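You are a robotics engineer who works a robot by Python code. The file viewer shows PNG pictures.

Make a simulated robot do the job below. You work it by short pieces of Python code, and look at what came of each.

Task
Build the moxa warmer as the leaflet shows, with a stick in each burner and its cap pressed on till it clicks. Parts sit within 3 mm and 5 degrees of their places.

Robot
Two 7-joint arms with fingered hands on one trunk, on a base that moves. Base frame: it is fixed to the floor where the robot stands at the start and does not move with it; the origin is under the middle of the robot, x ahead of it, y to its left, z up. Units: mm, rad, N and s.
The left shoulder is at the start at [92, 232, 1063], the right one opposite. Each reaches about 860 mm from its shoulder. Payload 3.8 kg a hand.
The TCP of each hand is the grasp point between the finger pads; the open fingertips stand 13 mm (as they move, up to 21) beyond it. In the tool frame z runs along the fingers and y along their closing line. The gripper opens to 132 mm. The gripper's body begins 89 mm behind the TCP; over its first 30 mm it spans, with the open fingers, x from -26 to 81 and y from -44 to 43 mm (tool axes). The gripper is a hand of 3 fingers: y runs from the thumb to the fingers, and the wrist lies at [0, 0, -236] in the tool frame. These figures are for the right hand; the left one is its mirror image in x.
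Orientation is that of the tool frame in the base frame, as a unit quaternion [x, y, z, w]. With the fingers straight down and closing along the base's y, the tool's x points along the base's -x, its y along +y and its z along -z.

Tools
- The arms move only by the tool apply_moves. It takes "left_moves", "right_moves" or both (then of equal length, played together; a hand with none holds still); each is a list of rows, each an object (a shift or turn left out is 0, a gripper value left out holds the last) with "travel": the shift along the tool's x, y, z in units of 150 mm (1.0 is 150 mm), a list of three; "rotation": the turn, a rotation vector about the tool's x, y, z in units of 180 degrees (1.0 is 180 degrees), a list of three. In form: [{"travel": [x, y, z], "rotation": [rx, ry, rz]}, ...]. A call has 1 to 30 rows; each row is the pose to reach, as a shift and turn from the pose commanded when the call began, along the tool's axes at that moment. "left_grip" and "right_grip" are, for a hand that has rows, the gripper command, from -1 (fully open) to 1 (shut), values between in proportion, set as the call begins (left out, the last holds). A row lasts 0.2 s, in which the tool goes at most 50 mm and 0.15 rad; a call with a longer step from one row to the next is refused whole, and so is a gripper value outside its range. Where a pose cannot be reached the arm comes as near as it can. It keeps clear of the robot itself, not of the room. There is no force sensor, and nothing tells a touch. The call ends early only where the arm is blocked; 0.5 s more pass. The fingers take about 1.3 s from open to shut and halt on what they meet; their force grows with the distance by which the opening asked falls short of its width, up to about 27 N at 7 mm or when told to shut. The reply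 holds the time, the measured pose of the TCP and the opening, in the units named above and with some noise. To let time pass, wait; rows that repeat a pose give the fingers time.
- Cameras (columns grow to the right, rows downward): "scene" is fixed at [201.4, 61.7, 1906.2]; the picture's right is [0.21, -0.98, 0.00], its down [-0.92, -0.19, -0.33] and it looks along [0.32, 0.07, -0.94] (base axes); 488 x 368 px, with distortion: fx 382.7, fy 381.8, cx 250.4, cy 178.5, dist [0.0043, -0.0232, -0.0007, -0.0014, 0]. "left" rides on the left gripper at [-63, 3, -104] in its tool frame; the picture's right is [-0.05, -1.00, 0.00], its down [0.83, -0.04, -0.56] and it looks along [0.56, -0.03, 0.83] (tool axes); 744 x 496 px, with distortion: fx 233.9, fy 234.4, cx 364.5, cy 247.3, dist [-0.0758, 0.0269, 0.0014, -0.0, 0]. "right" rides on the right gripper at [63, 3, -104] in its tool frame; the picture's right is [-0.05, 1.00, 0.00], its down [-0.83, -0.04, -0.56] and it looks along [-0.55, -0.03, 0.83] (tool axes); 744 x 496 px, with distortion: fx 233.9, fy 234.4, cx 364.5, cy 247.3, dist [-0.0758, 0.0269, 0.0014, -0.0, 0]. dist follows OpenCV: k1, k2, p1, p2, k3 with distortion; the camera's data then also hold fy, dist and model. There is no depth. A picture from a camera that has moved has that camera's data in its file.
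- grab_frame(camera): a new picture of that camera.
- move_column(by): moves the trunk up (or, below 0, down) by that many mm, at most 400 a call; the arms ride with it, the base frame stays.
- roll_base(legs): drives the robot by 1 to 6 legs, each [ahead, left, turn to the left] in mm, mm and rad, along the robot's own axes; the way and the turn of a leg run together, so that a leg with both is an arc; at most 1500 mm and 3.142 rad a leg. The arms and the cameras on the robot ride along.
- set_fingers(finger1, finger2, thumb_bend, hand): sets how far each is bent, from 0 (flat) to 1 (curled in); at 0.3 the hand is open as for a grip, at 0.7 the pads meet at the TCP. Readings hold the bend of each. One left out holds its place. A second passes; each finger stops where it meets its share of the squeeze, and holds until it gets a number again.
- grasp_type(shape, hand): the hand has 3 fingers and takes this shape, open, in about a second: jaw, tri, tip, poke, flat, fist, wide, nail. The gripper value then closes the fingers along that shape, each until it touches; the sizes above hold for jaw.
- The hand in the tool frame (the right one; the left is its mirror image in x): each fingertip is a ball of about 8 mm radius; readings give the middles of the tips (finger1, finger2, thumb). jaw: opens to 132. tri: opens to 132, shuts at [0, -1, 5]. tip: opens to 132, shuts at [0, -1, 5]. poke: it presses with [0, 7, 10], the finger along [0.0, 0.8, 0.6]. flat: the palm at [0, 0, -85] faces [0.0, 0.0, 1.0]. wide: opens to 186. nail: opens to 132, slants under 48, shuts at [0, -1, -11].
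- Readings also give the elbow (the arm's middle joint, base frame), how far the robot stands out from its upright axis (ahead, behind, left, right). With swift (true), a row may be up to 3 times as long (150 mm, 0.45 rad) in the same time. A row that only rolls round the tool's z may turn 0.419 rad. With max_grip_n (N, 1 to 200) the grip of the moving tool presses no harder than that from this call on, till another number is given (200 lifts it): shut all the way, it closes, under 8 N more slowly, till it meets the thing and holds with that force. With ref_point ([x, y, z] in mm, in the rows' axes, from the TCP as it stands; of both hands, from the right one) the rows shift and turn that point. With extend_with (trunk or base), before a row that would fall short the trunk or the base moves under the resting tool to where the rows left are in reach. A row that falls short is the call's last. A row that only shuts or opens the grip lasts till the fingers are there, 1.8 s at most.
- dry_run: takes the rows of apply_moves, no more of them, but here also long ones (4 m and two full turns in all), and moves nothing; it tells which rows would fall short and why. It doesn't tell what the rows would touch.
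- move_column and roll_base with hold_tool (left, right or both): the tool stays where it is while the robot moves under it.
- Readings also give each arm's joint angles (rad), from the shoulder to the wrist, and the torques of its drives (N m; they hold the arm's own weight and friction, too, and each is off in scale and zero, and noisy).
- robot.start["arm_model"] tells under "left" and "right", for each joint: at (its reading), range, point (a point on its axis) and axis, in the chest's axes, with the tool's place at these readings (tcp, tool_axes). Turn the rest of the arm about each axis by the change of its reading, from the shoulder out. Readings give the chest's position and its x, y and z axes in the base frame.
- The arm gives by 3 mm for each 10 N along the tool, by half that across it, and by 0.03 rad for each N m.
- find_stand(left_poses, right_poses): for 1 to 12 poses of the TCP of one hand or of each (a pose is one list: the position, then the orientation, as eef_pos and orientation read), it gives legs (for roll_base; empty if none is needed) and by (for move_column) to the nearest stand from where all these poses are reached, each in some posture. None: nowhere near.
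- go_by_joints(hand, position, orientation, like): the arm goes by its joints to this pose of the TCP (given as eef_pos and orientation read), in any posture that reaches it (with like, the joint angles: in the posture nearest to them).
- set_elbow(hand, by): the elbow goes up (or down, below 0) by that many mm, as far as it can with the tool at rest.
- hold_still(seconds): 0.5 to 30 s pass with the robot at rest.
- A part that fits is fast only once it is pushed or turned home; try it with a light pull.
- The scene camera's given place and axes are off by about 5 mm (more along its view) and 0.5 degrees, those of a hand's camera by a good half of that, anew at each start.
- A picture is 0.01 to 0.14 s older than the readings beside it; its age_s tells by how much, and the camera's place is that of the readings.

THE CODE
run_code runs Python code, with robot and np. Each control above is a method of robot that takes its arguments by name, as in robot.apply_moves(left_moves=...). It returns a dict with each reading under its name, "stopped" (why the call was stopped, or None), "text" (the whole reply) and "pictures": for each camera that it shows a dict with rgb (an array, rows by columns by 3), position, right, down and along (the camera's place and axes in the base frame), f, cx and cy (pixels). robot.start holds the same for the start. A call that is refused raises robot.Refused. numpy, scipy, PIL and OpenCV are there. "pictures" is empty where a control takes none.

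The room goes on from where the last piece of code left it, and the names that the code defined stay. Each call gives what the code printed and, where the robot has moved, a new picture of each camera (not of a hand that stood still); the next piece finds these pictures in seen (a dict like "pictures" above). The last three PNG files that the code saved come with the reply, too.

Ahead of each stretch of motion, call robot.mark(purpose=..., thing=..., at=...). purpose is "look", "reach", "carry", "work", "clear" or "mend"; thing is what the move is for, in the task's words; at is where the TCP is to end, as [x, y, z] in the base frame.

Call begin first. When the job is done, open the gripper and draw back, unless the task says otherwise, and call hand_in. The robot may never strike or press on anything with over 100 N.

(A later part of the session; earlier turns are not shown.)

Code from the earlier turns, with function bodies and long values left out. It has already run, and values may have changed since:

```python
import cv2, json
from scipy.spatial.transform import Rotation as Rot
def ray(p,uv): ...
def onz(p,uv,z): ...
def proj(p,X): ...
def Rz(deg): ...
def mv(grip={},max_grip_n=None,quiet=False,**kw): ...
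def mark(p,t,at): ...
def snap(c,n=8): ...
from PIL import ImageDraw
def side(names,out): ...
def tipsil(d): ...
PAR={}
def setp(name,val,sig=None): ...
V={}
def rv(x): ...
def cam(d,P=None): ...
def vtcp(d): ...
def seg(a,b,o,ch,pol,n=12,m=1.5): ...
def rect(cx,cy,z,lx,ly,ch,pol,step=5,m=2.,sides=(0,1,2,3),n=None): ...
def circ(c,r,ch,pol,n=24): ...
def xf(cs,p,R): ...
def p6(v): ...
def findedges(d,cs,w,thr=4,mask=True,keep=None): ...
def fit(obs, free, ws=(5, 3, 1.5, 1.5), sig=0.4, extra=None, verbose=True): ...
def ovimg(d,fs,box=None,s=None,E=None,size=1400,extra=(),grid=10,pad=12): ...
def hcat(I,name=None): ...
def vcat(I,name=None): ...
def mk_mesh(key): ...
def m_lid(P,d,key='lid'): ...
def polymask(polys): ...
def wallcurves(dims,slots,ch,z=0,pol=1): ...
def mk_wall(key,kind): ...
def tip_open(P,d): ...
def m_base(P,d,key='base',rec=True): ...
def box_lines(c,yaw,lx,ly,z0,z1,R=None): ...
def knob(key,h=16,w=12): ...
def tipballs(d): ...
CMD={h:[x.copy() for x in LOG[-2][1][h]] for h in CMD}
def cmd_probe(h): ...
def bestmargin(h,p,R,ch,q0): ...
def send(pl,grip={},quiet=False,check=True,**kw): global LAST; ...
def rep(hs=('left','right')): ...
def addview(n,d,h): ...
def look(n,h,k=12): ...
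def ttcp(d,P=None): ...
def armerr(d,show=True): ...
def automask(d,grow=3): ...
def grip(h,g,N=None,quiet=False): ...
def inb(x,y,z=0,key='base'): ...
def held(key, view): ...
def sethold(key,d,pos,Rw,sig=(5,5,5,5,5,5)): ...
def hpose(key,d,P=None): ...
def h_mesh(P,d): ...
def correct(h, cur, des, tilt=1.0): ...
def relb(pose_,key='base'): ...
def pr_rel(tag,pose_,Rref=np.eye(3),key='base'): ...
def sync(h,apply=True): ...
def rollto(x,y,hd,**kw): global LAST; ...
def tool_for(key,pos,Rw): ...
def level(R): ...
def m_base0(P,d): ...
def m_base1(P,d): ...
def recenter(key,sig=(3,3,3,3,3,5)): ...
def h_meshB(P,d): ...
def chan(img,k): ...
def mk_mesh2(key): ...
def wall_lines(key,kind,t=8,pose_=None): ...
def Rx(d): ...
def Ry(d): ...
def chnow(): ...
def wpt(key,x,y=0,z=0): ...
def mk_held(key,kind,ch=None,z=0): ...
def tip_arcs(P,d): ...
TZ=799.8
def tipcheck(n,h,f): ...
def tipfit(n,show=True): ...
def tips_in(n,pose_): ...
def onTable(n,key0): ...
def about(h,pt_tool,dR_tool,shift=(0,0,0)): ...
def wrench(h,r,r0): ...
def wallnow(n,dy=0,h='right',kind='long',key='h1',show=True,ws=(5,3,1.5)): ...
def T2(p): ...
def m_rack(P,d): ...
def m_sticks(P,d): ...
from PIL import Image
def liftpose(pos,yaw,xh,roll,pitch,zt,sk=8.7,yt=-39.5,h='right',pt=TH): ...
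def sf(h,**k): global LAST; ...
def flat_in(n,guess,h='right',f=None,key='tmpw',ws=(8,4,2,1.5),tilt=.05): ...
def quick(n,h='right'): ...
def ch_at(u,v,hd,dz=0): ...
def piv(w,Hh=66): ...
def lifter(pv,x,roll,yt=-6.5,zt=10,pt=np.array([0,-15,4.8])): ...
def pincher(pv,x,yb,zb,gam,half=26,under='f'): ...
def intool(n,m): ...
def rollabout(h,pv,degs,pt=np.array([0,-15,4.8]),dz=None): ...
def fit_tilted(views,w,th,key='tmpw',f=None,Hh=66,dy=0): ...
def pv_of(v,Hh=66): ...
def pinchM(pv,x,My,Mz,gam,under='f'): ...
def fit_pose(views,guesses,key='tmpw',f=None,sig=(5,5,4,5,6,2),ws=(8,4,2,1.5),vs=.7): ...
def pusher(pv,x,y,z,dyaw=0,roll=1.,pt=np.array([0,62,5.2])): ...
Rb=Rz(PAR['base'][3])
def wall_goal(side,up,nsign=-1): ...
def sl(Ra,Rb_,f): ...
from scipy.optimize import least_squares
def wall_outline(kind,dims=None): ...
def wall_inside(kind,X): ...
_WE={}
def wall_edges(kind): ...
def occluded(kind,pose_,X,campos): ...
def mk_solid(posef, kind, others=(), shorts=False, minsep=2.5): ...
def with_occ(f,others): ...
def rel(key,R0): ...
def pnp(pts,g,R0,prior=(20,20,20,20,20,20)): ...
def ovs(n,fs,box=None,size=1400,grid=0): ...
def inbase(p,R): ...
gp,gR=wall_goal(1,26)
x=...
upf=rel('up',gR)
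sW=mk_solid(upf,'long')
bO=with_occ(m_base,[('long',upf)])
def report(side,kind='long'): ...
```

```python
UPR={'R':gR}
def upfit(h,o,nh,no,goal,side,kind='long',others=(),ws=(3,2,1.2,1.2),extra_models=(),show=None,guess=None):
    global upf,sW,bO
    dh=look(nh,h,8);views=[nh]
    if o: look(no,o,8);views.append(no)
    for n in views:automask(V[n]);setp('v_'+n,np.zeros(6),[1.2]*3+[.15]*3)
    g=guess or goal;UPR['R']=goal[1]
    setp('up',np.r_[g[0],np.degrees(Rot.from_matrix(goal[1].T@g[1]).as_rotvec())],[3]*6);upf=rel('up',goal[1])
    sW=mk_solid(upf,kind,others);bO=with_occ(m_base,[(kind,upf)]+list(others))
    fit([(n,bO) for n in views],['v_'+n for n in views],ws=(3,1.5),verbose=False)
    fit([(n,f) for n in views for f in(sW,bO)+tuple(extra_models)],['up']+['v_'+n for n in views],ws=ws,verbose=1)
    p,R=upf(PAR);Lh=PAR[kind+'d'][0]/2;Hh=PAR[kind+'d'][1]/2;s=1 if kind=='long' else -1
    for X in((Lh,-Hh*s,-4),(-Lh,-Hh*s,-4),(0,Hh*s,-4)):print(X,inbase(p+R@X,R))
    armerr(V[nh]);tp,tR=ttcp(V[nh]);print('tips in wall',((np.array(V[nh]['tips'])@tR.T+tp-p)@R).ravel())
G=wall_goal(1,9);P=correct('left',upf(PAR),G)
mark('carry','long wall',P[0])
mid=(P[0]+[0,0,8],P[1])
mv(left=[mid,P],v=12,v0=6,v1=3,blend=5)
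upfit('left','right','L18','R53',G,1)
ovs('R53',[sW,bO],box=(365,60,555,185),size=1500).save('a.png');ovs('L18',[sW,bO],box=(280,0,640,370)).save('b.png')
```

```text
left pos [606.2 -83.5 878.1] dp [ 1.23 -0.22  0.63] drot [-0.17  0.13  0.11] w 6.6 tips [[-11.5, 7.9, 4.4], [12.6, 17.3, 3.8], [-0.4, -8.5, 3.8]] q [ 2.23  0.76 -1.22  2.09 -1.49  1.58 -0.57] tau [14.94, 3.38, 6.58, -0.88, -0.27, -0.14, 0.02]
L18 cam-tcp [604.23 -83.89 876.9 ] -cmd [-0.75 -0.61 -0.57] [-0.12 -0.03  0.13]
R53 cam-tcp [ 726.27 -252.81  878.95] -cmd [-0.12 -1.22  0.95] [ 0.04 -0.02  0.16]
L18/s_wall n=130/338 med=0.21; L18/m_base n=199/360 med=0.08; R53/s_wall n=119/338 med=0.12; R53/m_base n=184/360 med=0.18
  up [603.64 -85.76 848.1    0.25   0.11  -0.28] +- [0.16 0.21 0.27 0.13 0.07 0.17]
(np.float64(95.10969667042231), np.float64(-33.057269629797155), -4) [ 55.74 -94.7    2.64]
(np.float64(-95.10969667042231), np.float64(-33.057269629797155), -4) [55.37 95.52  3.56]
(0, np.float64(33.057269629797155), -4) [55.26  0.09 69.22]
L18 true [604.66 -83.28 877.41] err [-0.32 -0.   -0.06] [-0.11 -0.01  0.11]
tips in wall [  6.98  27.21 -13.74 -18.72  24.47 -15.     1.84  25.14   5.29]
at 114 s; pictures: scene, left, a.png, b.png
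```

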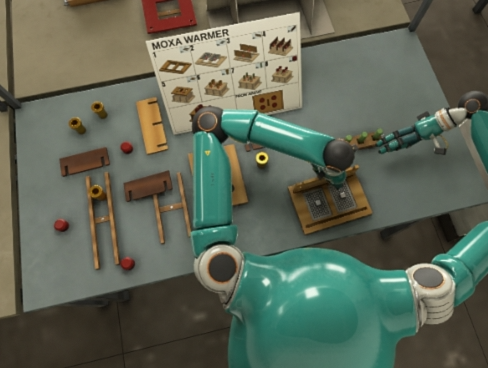

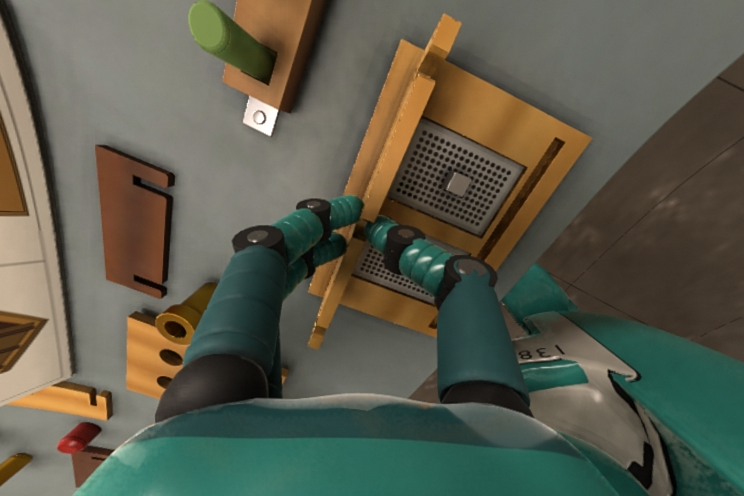

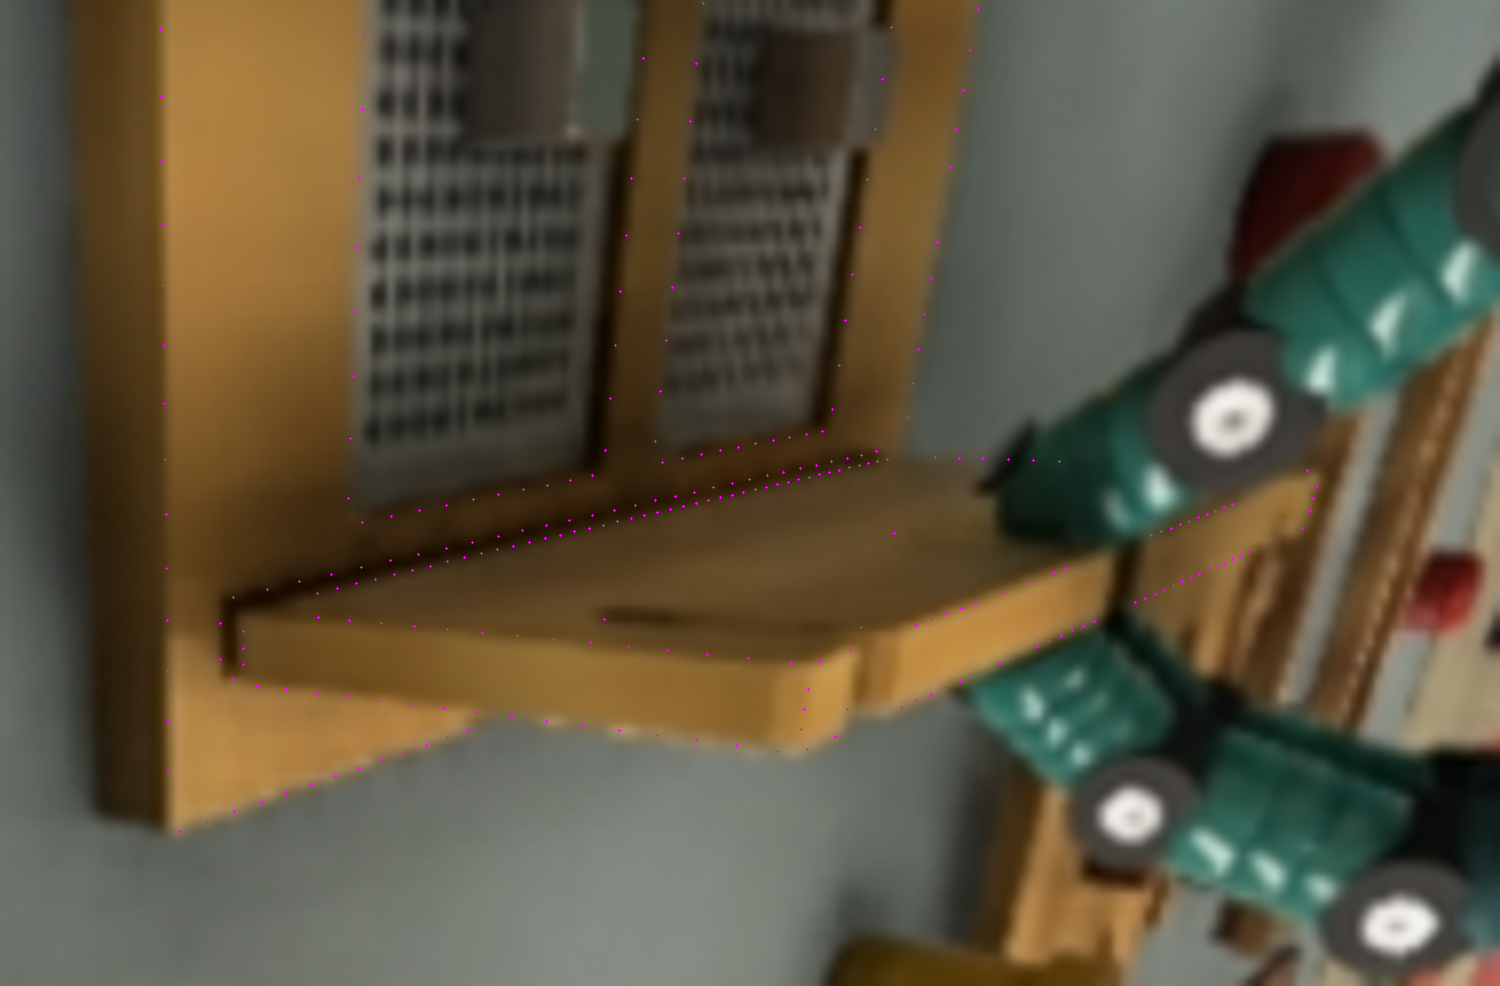

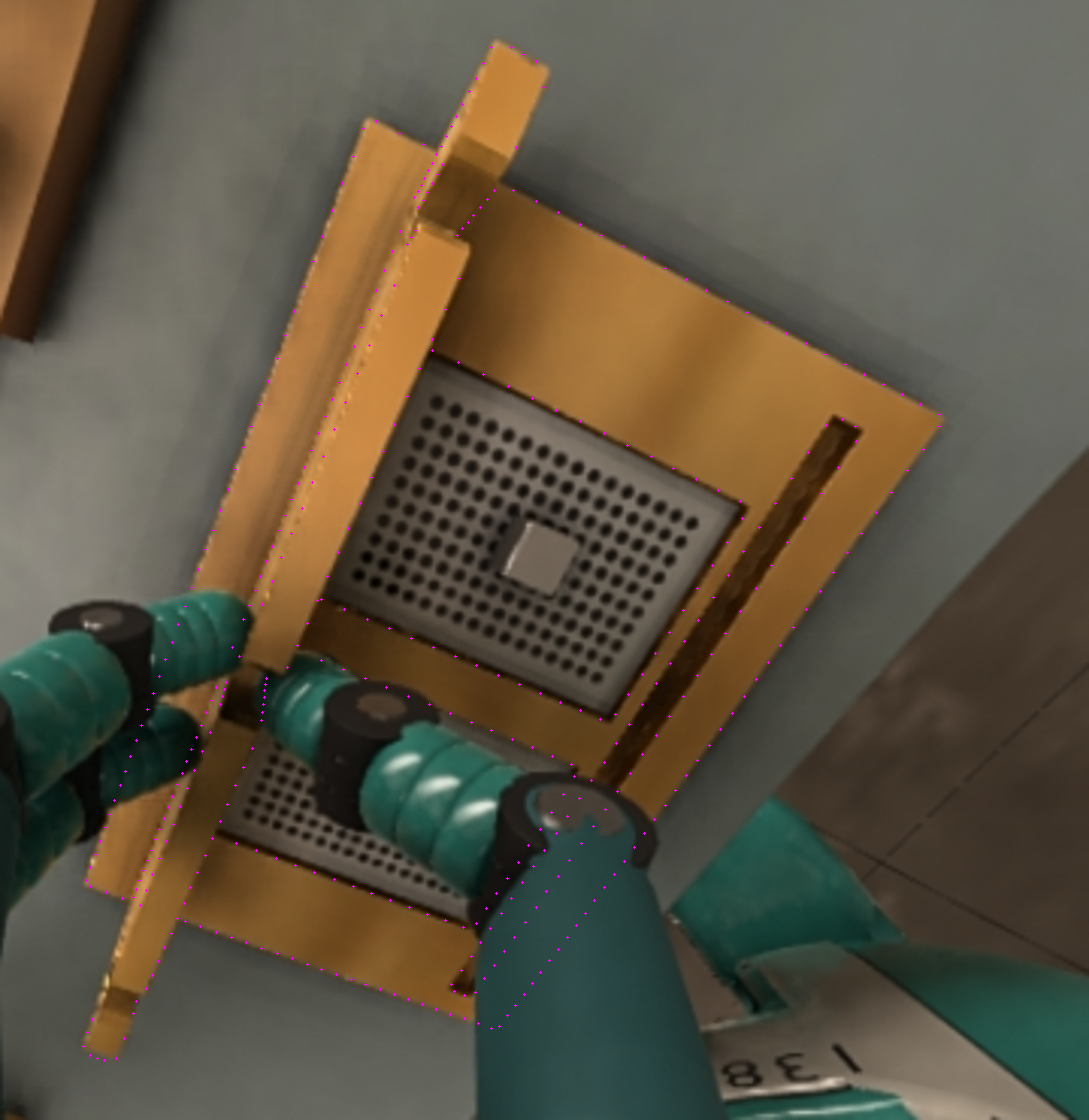

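```python
G=wall_goal(1,3.5);P=correct('left',upf(PAR),G,tilt=.5);P=(P[0]-.1*Rb[:,0],P[1]);print(P[0]-CMD['left'][0])
send({'left':[(P[0]+[0,0,z],P[1]) for z in(4.5,3.3,2,.8,0)]})
upfit('left','right','L19','R54',G,1)
ovs('R54',[sW,bO],box=(365,60,555,185),size=1500).save('a.png')
```

```text
[-0.24 -0.33 -5.65]
left pos [605.7 -83.3 870.9] dp [ 0.96  0.31 -0.91] drot [-0.03 -0.02  0.22] w 6.6 tips [[-11.5, 7.9, 4.4], [12.6, 17.3, 3.8], [-0.4, -8.5, 3.8]] q [ 2.22  0.76 -1.23  2.09 -1.5   1.57 -0.56] tau [14.84, 2.8, 6.23, -1.29, -0.24, -0.12, 0.01]
L19 cam-tcp [603.82 -84.78 871.1 ] -cmd [-0.92 -1.17 -0.71] [ 0.05 -0.05  0.17]
R54 cam-tcp [ 726.27 -252.82  878.94] -cmd [-0.12 -1.23  0.94] [ 0.04 -0.02  0.16]
L19/s_wall n=124/338 med=0.19; L19/m_base n=195/360 med=0.08; R54/s_wall n=112/338 med=0.24; R54/m_base n=142/360 med=0.15
  up [604.47 -87.93 843.5   -0.05  -0.04   0.99] +- [0.3  0.54 0.35 0.13 0.07 0.22]
(np.float64(95.10969667042231), np.float64(-33.057269629797155), -4) [ 54.99 -97.73   0.14]
(np.float64(-95.10969667042231), np.float64(-33.057269629797155), -4) [55.11 92.46 -3.16]
(0, np.float64(33.057269629797155), -4) [55.11 -1.49 64.59]
L19 true [604.67 -83.78 871.89] err [-0.07 -0.16  0.07] [ 0.07 -0.12  0.2 ]
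tips in wall [  5.67  26.25 -13.71 -20.09  24.08 -14.93   0.52  24.17   5.31]
at 115 s; pictures: scene, left, a.png
```

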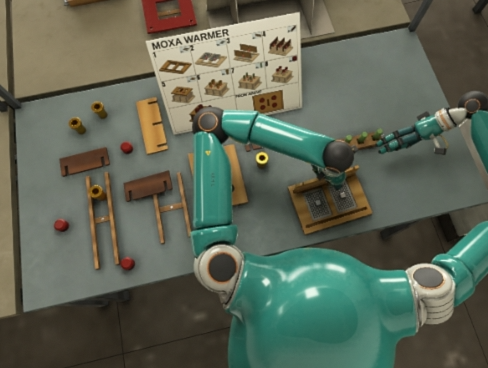

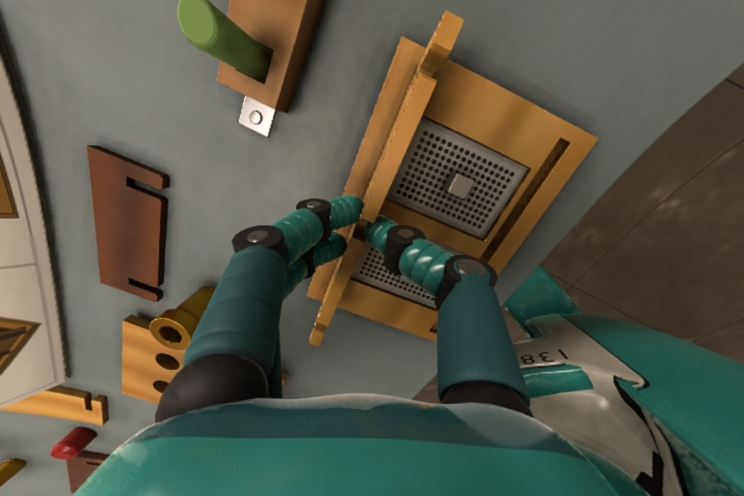

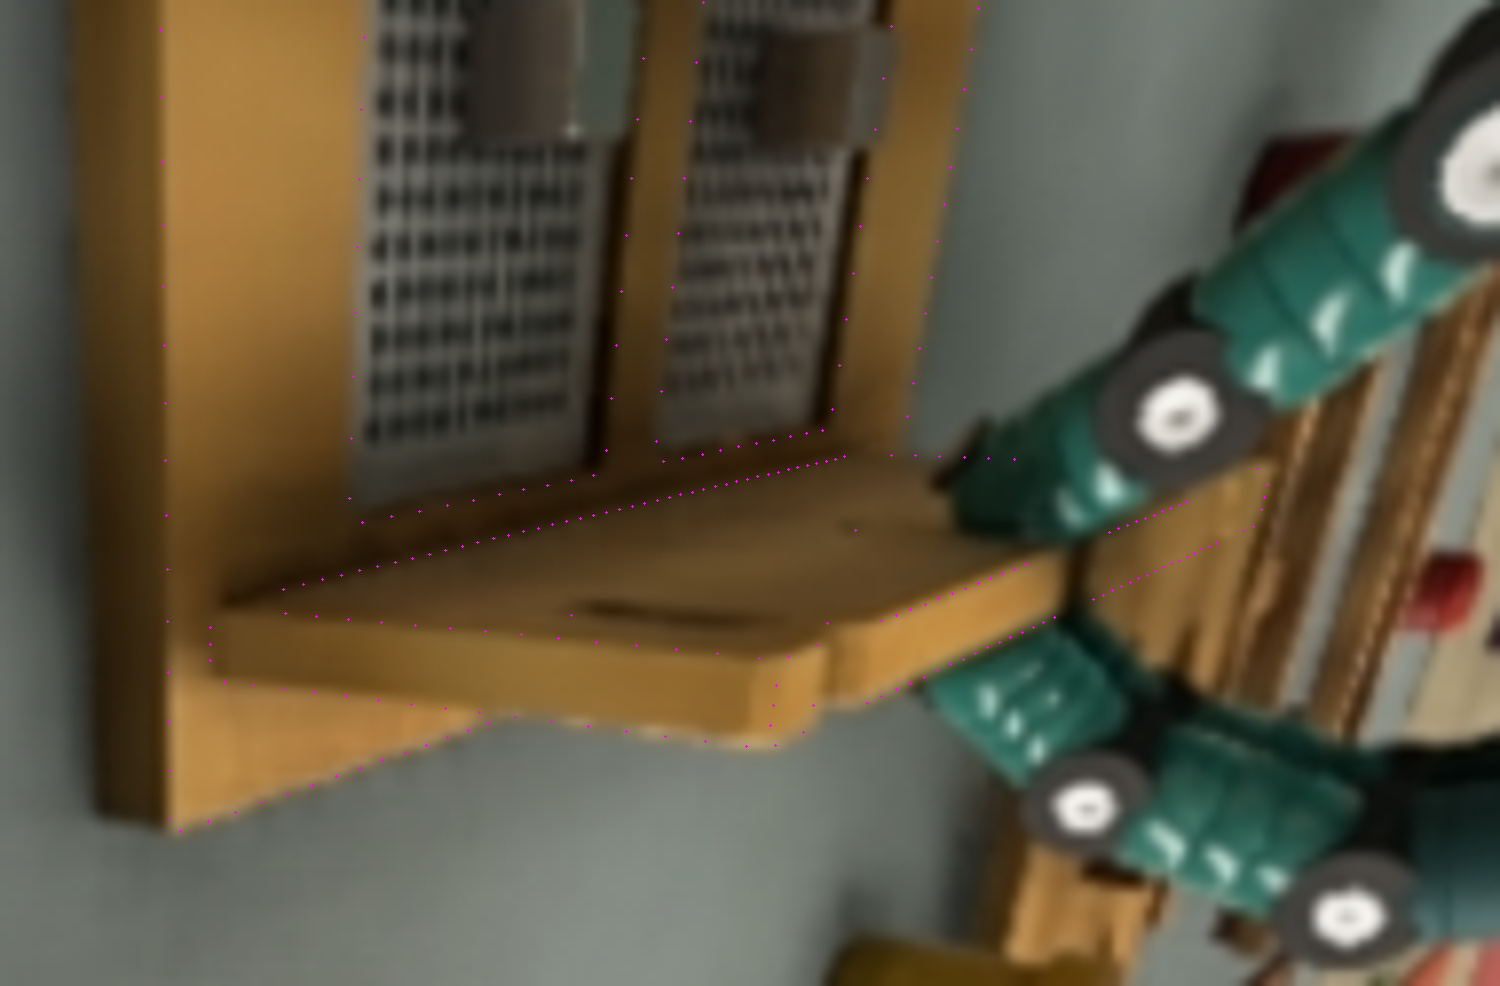

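```python
def wall_outline(kind,dims=None):
    L,H,sx,sw,sd,_=dims if dims is not None else PAR[kind+'d'];c=2.;o=[(-L/2,H/2-c),(-L/2,-H/2),(L/2,-H/2),(L/2,H/2-c),(L/2-c,H/2)]
    for k in((1,0,-1) if kind=='long' else(1,-1)):
        x=k*sx;o+=[(x+sw/2+c,H/2),(x+sw/2,H/2-c),(x+sw/2,H/2-sd),(x-sw/2,H/2-sd),(x-sw/2,H/2-c),(x-sw/2-c,H/2)]
    return np.array(o+[(-L/2+c,H/2)])
hcat([ovimg(V['R45'],[],box=(430,120,480,185),grid=0,size=800),ovimg(V['L17'],[],box=(160,150,230,300),grid=0,size=800)]).save('b.png')
p,R=CMD['left'];yb=Rb[:,1]
mark('work','long wall',p+[0,0,-4])
send({'left':[(p+a*yb+[0,0,z],R) for a,z in((1.5,.4),(2.8,.2),(3,-1),(2.4,-2.6),(1.8,-4.2),(1.6,-4.8))]})
G=wall_goal(1,0)
upfit('left','right','L20','R55',G,1)
ovs('R55',[sW,bO],box=(365,60,555,185),size=1500).save('a.png')
```

```text
left pos [603.1 -82.5 867.8] dp [-0.86 -0.28  0.79] drot [-0.03 -0.02  0.22] w 6.6 tips [[-11.5, 7.9, 4.4], [12.6, 17.3, 3.8], [-0.4, -8.5, 3.8]] q [ 2.21  0.76 -1.23  2.1  -1.51  1.57 -0.56] tau [14.96, 3.12, 6.01, -1.17, -0.14, -0.17, 0.09]
L20 cam-tcp [603.79 -84.4  867.01] -cmd [-0.17 -2.18 -0.01] [ 0.04 -0.04  0.17]
R55 cam-tcp [ 726.16 -252.72  878.94] -cmd [-0.22 -1.13  0.94] [ 0.04 -0.02  0.16]
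L20/s_wall n=119/338 med=0.18; L20/m_base n=196/360 med=0.09; R55/s_wall n=106/338 med=0.37; R55/m_base n=142/360 med=0.15
  up [603.83 -87.23 839.95   0.08  -0.2   -1.19] +- [0.31 0.56 0.36 0.13 0.07 0.2 ]
(np.float64(95.10969667042231), np.float64(-33.057269629797155), -4) [ 54.58 -95.55  -7.04]
(np.float64(-95.10969667042231), np.float64(-33.057269629797155), -4) [55.23 94.63 -3.07]
(0, np.float64(33.057269629797155), -4) [54.82 -1.84 61.05]
L20 true [603.66 -82.68 868.05] err [-0.3  -0.47  1.03] [ 0.09 -0.04  0.16]
tips in wall [  4.11  26.1  -13.64 -21.55  22.97 -14.8   -0.91  23.9    5.4 ]
at 116 s; pictures: scene, left, b.png, a.png
```

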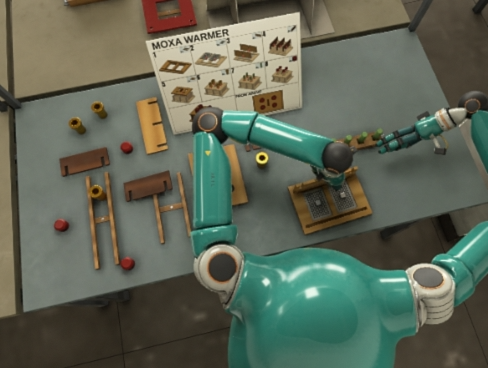

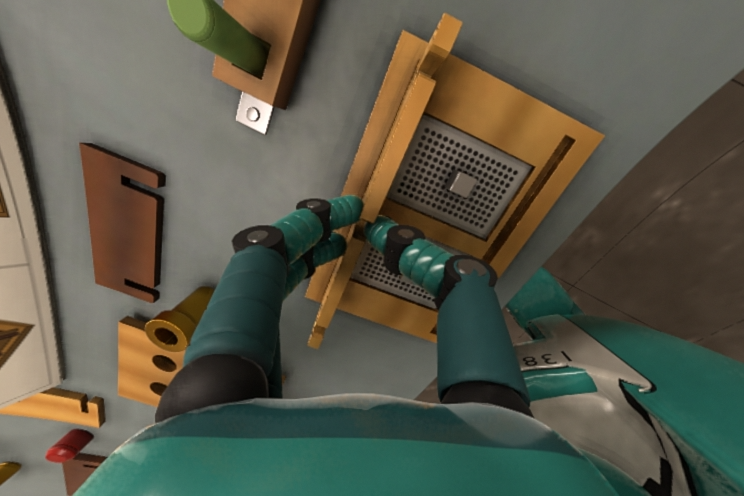

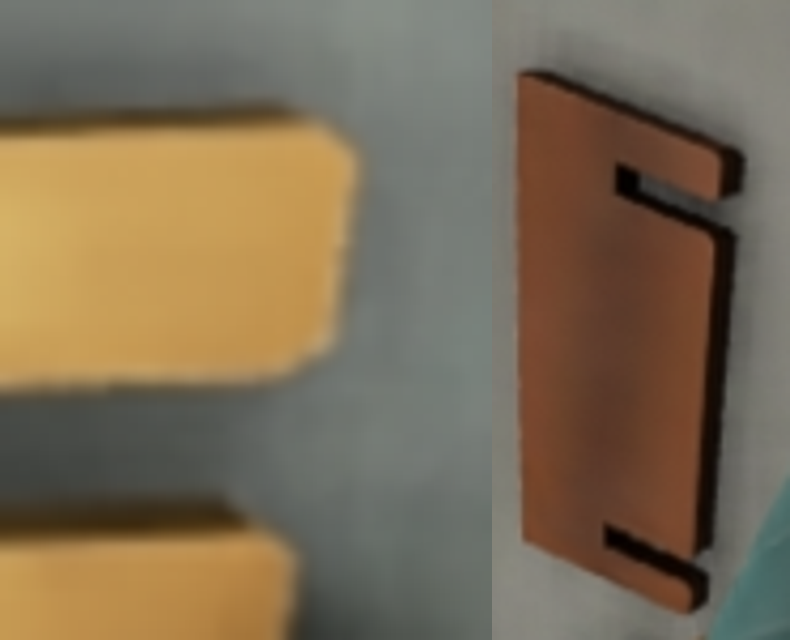

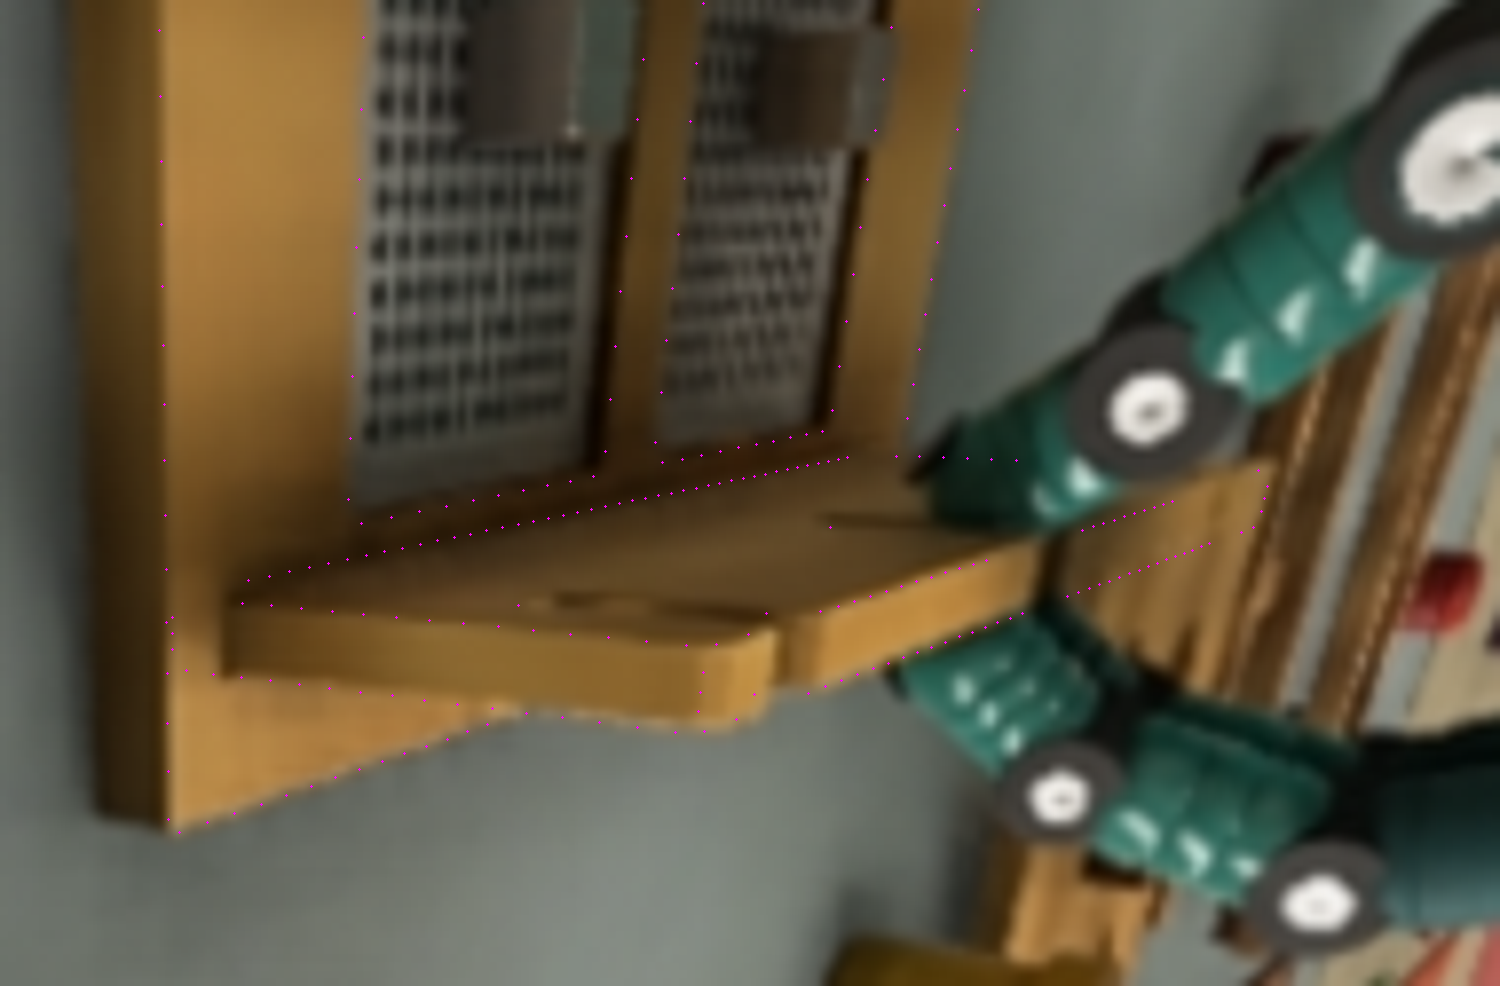

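```python
def wall_edges(kind):
    if kind not in _WE:
        o=wall_outline(kind);cs=[];n=len(o)
        for i,(a,b) in enumerate(zip(o,np.roll(o,-1,0))):
            l=np.linalg.norm(b-a);t=(b-a)/l;tp=a-o[i-1];tp/=np.linalg.norm(tp)
            if l>5:
                for z in(0,-8):cs.append(seg((*a,z),(*b,z),(t[1],-t[0],1 if z==0 else -1),'c',0,max(2,int(l/4)),2))
            cs.append(dict(seg((*a,0),(*a,-8),(*(t+tp*1.01),0),'c',0,3,2.2),short=i not in(1,2)))
        _WE[kind]=cs
    return _WE[kind]
_WE.clear()
_mk0=mk_solid
def mk_solid2(posef,kind,others=(),**k):
    f=_mk0(posef,kind,others,shorts=True,**k)
    def s_wall(P,d):
        cs=f(P,d)
        if P is PAR:
            c0=cam(d);S=[(i,proj(c0,c['X'])[1]) for i,c in enumerate(cs) if 'short' in c and c['vis'].any()]
            for i,u in S:
                if any(j!=i and np.linalg.norm(u-w_)<2.4 for j,w_ in S):cs[i]['vis']=cs[i]['vis']&False
            for c in cs:c['vis']=c['vis']&(c['X'][:,2]>PAR['base'][2]+.8)
        return cs
    return s_wall
mk_solid=mk_solid2
def refit(views,goal,kind='long',others=(),ws=(2,1.5,1.2,1.2),guess=None,extra_models=()):
    global upf,sW,bO
    g=guess or goal
    setp('up',np.r_[g[0],np.degrees(Rot.from_matrix(goal[1].T@g[1]).as_rotvec())],[3]*6);upf=rel('up',goal[1])
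    sW=mk_solid(upf,kind,others);bO=with_occ(m_base,[(kind,upf)]+list(others))
    fit([(n,f) for n in views for f in(sW,bO)+tuple(extra_models)],['up']+['v_'+n for n in views],ws=ws,verbose=1)
    p,R=upf(PAR);Lh=PAR[kind+'d'][0]/2;Hh=PAR[kind+'d'][1]/2;s=1 if kind=='long' else -1
    for nm,X in(('+end',(Lh,-Hh*s,-4)),('-end',(-Lh,-Hh*s,-4)),('top',(0,Hh*s,-4))):print(nm,inbase(p+R@X,R))
def upfit(h,o,nh,no,goal,side=None,kind='long',others=(),ws=(3,2,1.2,1.2),extra_models=(),guess=None):
    look(nh,h,8);views=[nh]
    if o: look(no,o,8);views.append(no)
    for n in views:automask(V[n]);setp('v_'+n,np.zeros(6),[1.2]*3+[.15]*3)
    g=guess or goal;b0=with_occ(m_base,[(kind,lambda P:g)]+list(others))
    fit([(n,b0) for n in views],['v_'+n for n in views],ws=(3,1.5),verbose=False)
    refit(views,goal,kind,others,ws,guess,extra_models);p,R=upf(PAR)
    armerr(V[nh]);tp,tR=ttcp(V[nh]);print('tips in wall',((np.array(V[nh]['tips'])@tR.T+tp-p)@R).ravel())
refit(['L18','R53'],wall_goal(1,9))
refit(['L19','R54'],wall_goal(1,4.5))
refit(['L20','R55'],wall_goal(1,1.5))
ovs('R55',[sW,bO],box=(365,60,555,185),size=1500).save('a.png');ovs('L20',[sW,bO],box=(280,0,640,370)).save('b.png')
```

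```text
L18/s_wall n=149/398 med=0.21; L18/m_base n=199/360 med=0.09; R53/s_wall n=127/398 med=0.17; R53/m_base n=182/360 med=0.19
  up [603.99 -86.46 848.27   0.24   0.11  -0.55] +- [0.14 0.16 0.23 0.13 0.07 0.16]
+end [ 55.7  -95.32   2.36]
-end [55.33 94.89  4.2 ]
top [55.24 -0.86 69.39]
L19/s_wall n=104/398 med=0.20; L19/m_base n=195/360 med=0.08; R54/s_wall n=77/398 med=0.27; R54/m_base n=142/360 med=0.14
  up [603.96 -86.88 842.29   0.    -0.     1.47] +- [0.16 0.18 0.23 0.23 0.07 0.16]
+end [ 55.15 -96.82  -0.27]
-end [55.16 93.34 -5.16]
top [55.15 -0.04 63.38]
L20/s_wall n=110/398 med=0.24; L20/m_base n=197/360 med=0.09; R55/s_wall n=76/398 med=0.32; R55/m_base n=143/360 med=0.15
  up [603.09 -86.07 839.14   0.19  -0.08  -0.08] +- [0.18 0.18 0.27 0.25 0.08 0.18]
+end [ 54.75 -94.83  -6.  ]
-end [55.02 95.39 -5.72]
top [54.67  0.18 60.25]
at 116 s; pictures: a.png, b.png
```

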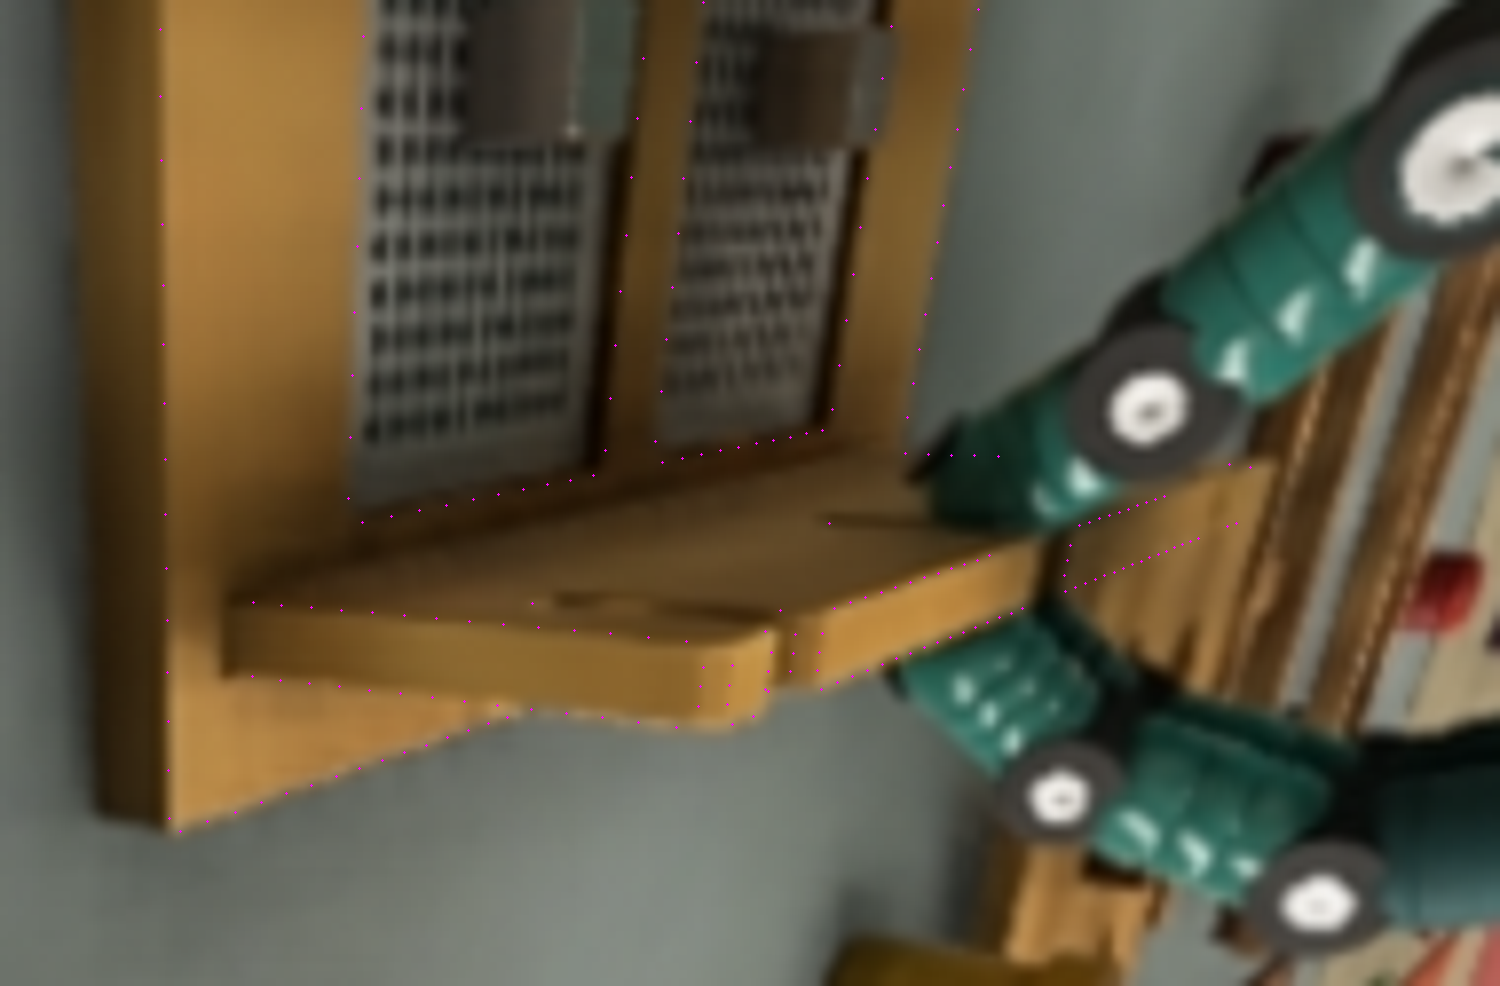

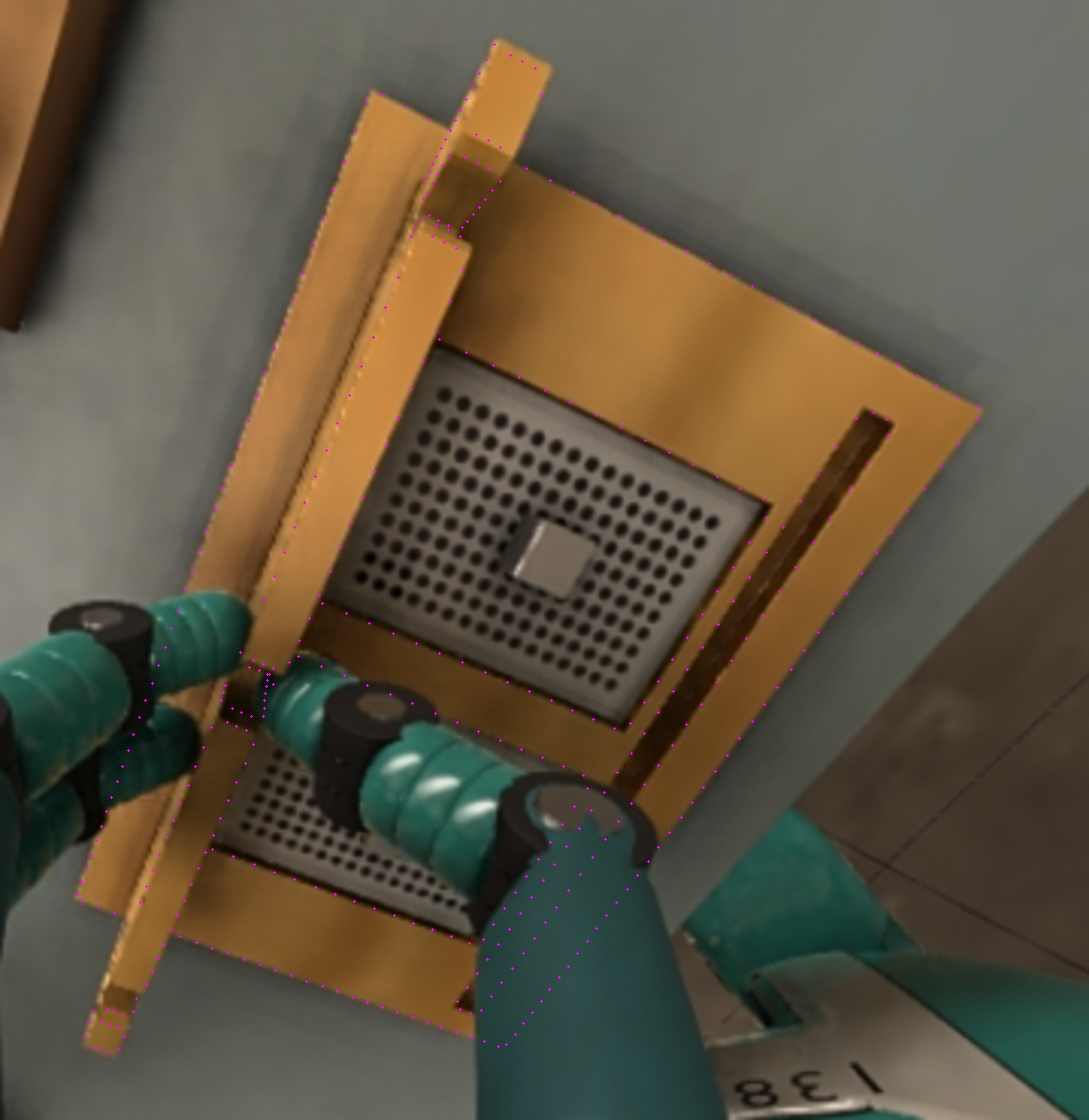

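```python
PAR['farwall']=PAR['up'].copy();FARR=wall_goal(1,0)[1]
def camtool(n):
    c=dict(cam(V[n]));p,R=ttcp(V[n]);c['position']=R.T@(np.array(c['position'])-p)
    for k in('right','down','along'):c[k]=R.T@np.array(c[k])
    return c
def onx(n,uv,x):
    c=camtool(n);d=ray(c,uv);return c['position']+d*(x-c['position'][0])/d[0]
for n,s,pts in(('R47',1,[((526,205),20),((578,252),22),((303,235),9),((234,275),11)]),('L12',-1,[((277,205),20),((220,240),22),((438,236),9),((502,276),11)]),('L20',-1,[((314,203),20),((257,235),22),((404,233),9),((469,265),11)]),('R49',1,[((524,205),20),((578,252),22),((329,235),9),((252,272),11)])):
    print(n,np.array(V[n]['tips'])[[0,2],1:].ravel(),[onx(n,u,s*x)[1:].round(1) for u,x in pts])
look('S2','scene')
Image.fromarray(V['S2']['rgb']).crop((20,60,260,300)).resize((1200,1200),Image.BICUBIC).save('a.png')
```

```text
R47 [ 62.3   4.9 -18.3   6.1] [array([ 66.6, -17.7]), array([ 59.9, -52.7]), array([-26.6, -13.9]), array([-44.5, -42. ])]
L12 [ 26.1   5.1 -27.6   3.9] [array([ 40.2, -13.1]), array([ 48.3, -46.6]), array([-34.9, -15.6]), array([-50.8, -46. ])]
L20 [ 7.9  4.4 -8.5  3.8] [array([24.1, -9.2]), array([ 37.4, -42.6]), array([-18.8, -14.3]), array([-40.3, -40. ])]
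R49 [60.7  5.1 -3.4  2.3] [array([ 65.8, -17.6]), array([ 59.9, -52.7]), array([-14.8, -15.1]), array([-38.4, -40.8])]
at 116 s; pictures: a.png
```

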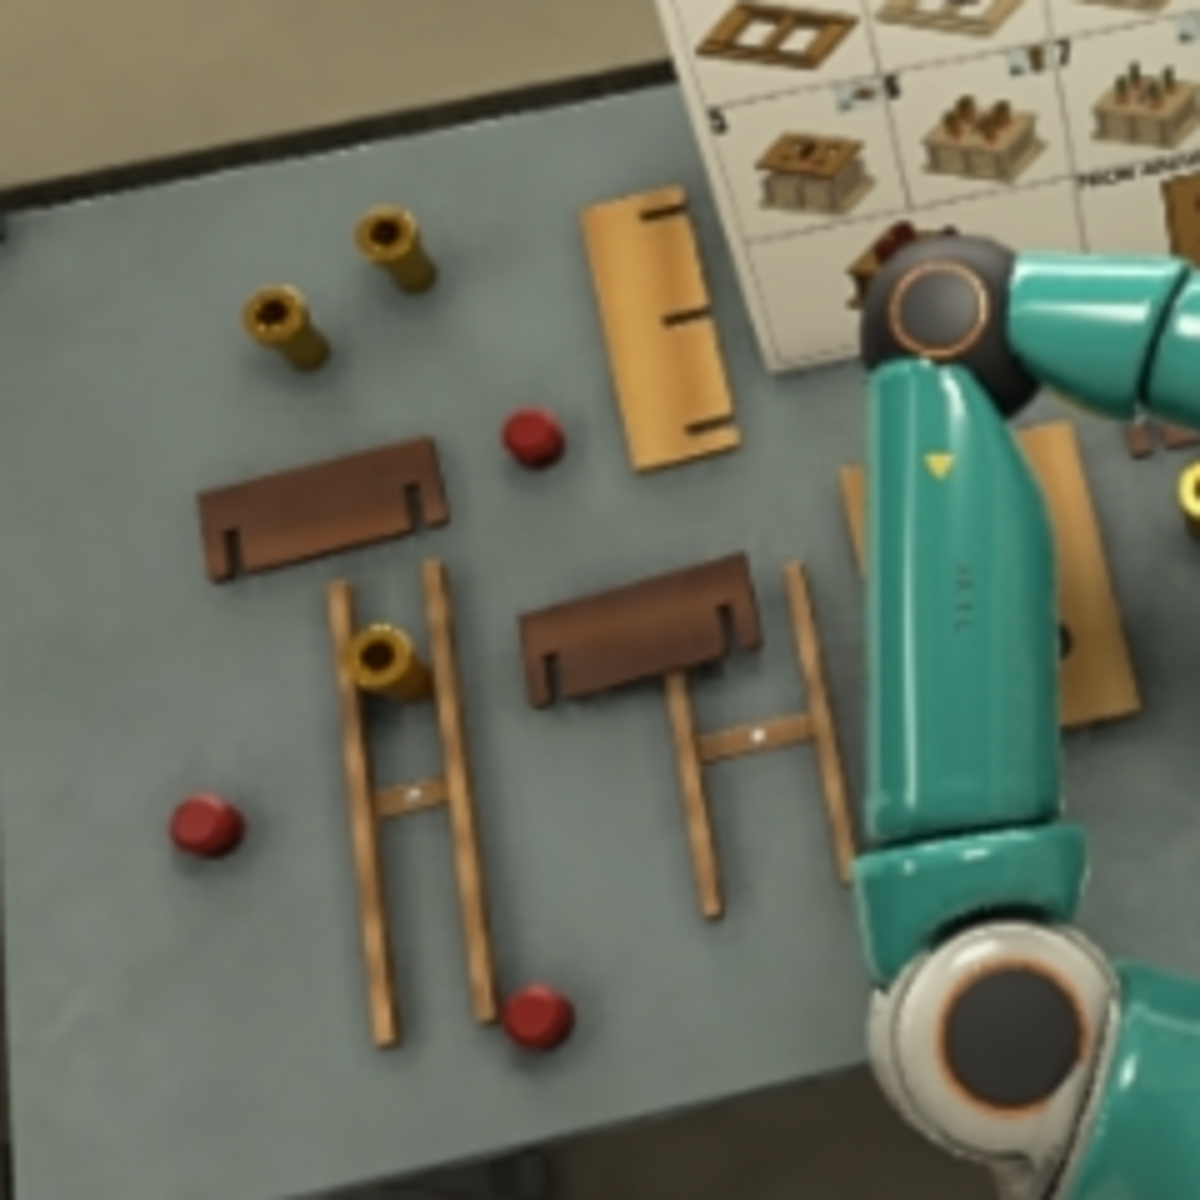

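```python
def topuv(p,z,ur,vr,s,grid=50):
    us=ur[1]-np.arange(int((ur[1]-ur[0])*s))/s;vs=vr[1]-np.arange(int((vr[1]-vr[0])*s))/s
    U,Vv=np.meshgrid(us,vs,indexing='ij');X=np.stack([U,Vv,np.full_like(U,z)],-1)@Rz(25).T
    uv=proj(p,X.reshape(-1,3)).reshape(*U.shape,2).astype(np.float32)
    I=Image.fromarray(cv2.remap(p['rgb'],uv[...,0],uv[...,1],cv2.INTER_CUBIC));d=ImageDraw.Draw(I)
    for x in range(int(ur[0]//grid+1)*grid,int(ur[1]),grid):
        v=(ur[1]-x)*s;d.text((2,v-5),str(x),fill=(255,255,0))
        for y in range(int(vr[0]//grid+1)*grid,int(vr[1]),grid):
            u=(vr[1]-y)*s;d.line([(u-3,v),(u+3,v)],fill=(0,255,255));d.line([(u,v-3),(u,v+3)],fill=(0,255,255))
    for y in range(int(vr[0]//grid+1)*grid,int(vr[1]),grid):d.text(((vr[1]-y)*s-10,2),str(y),fill=(255,255,0))
    return I
c=cam(V['S2']);topuv(c,TZ+14,(380,980),(0,540),2).save('a.png')
def px(x,y): return (20+(x+.5)/5-.5,60+(y+.5)/5-.5)
for nm,x,y,z in(('cap',531,433,22),('capL',201,824,22),('capF',535,1016,22),('bur1',385,232,56),('bur2',272,312,56),('bur3',379,655,56),('r1a',339,580,16),('r1a',386,1045,16),('r1b',432,562,16),('r1b',487,1020,16),('r2a',712,915,16),('r2b',793,562,16),('r2b',850,882,16),('leaf',772,373,0)):
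    print(nm,T2(onz(c,px(x,y),TZ+z)))
for k in('longL','crB','crC','crA','lid'):print(k,T2(PAR[k][:3]),PAR[k][3:])
```

```text
cap [762.36 223.44 821.8 ]
capL [562.08 437.45 821.8 ]
capF [410.79 266.23 821.8 ]
bur1 [900.17 285.38 855.8 ]
bur2 [860.51 357.6  855.8 ]
bur3 [626.97 317.03 855.8 ]
r1a [695.59 348.81 815.8 ]
r1a [414.96 349.92 815.8 ]
r1b [694.44 293.46 815.8 ]
r1b [415.81 294.05 815.8 ]
r2a [445.15 163.49 815.8 ]
r2b [645.07  82.62 815.8 ]
r2b [445.8   84.25 815.8 ]
leaf [780.36  75.41 799.8 ]
longL [826.32 139.08 808.4 ] [207.35]
crB [621.95 179.95 818.53] [114.95   0.96   9.  ]
crC [749.44 357.73 807.64] [117.64]
crA [ 702.41 -204.47  807.5 ] [117.28]
lid [602.67 -27.93 816.82] [25.16]
at 116 s; pictures: a.png
```

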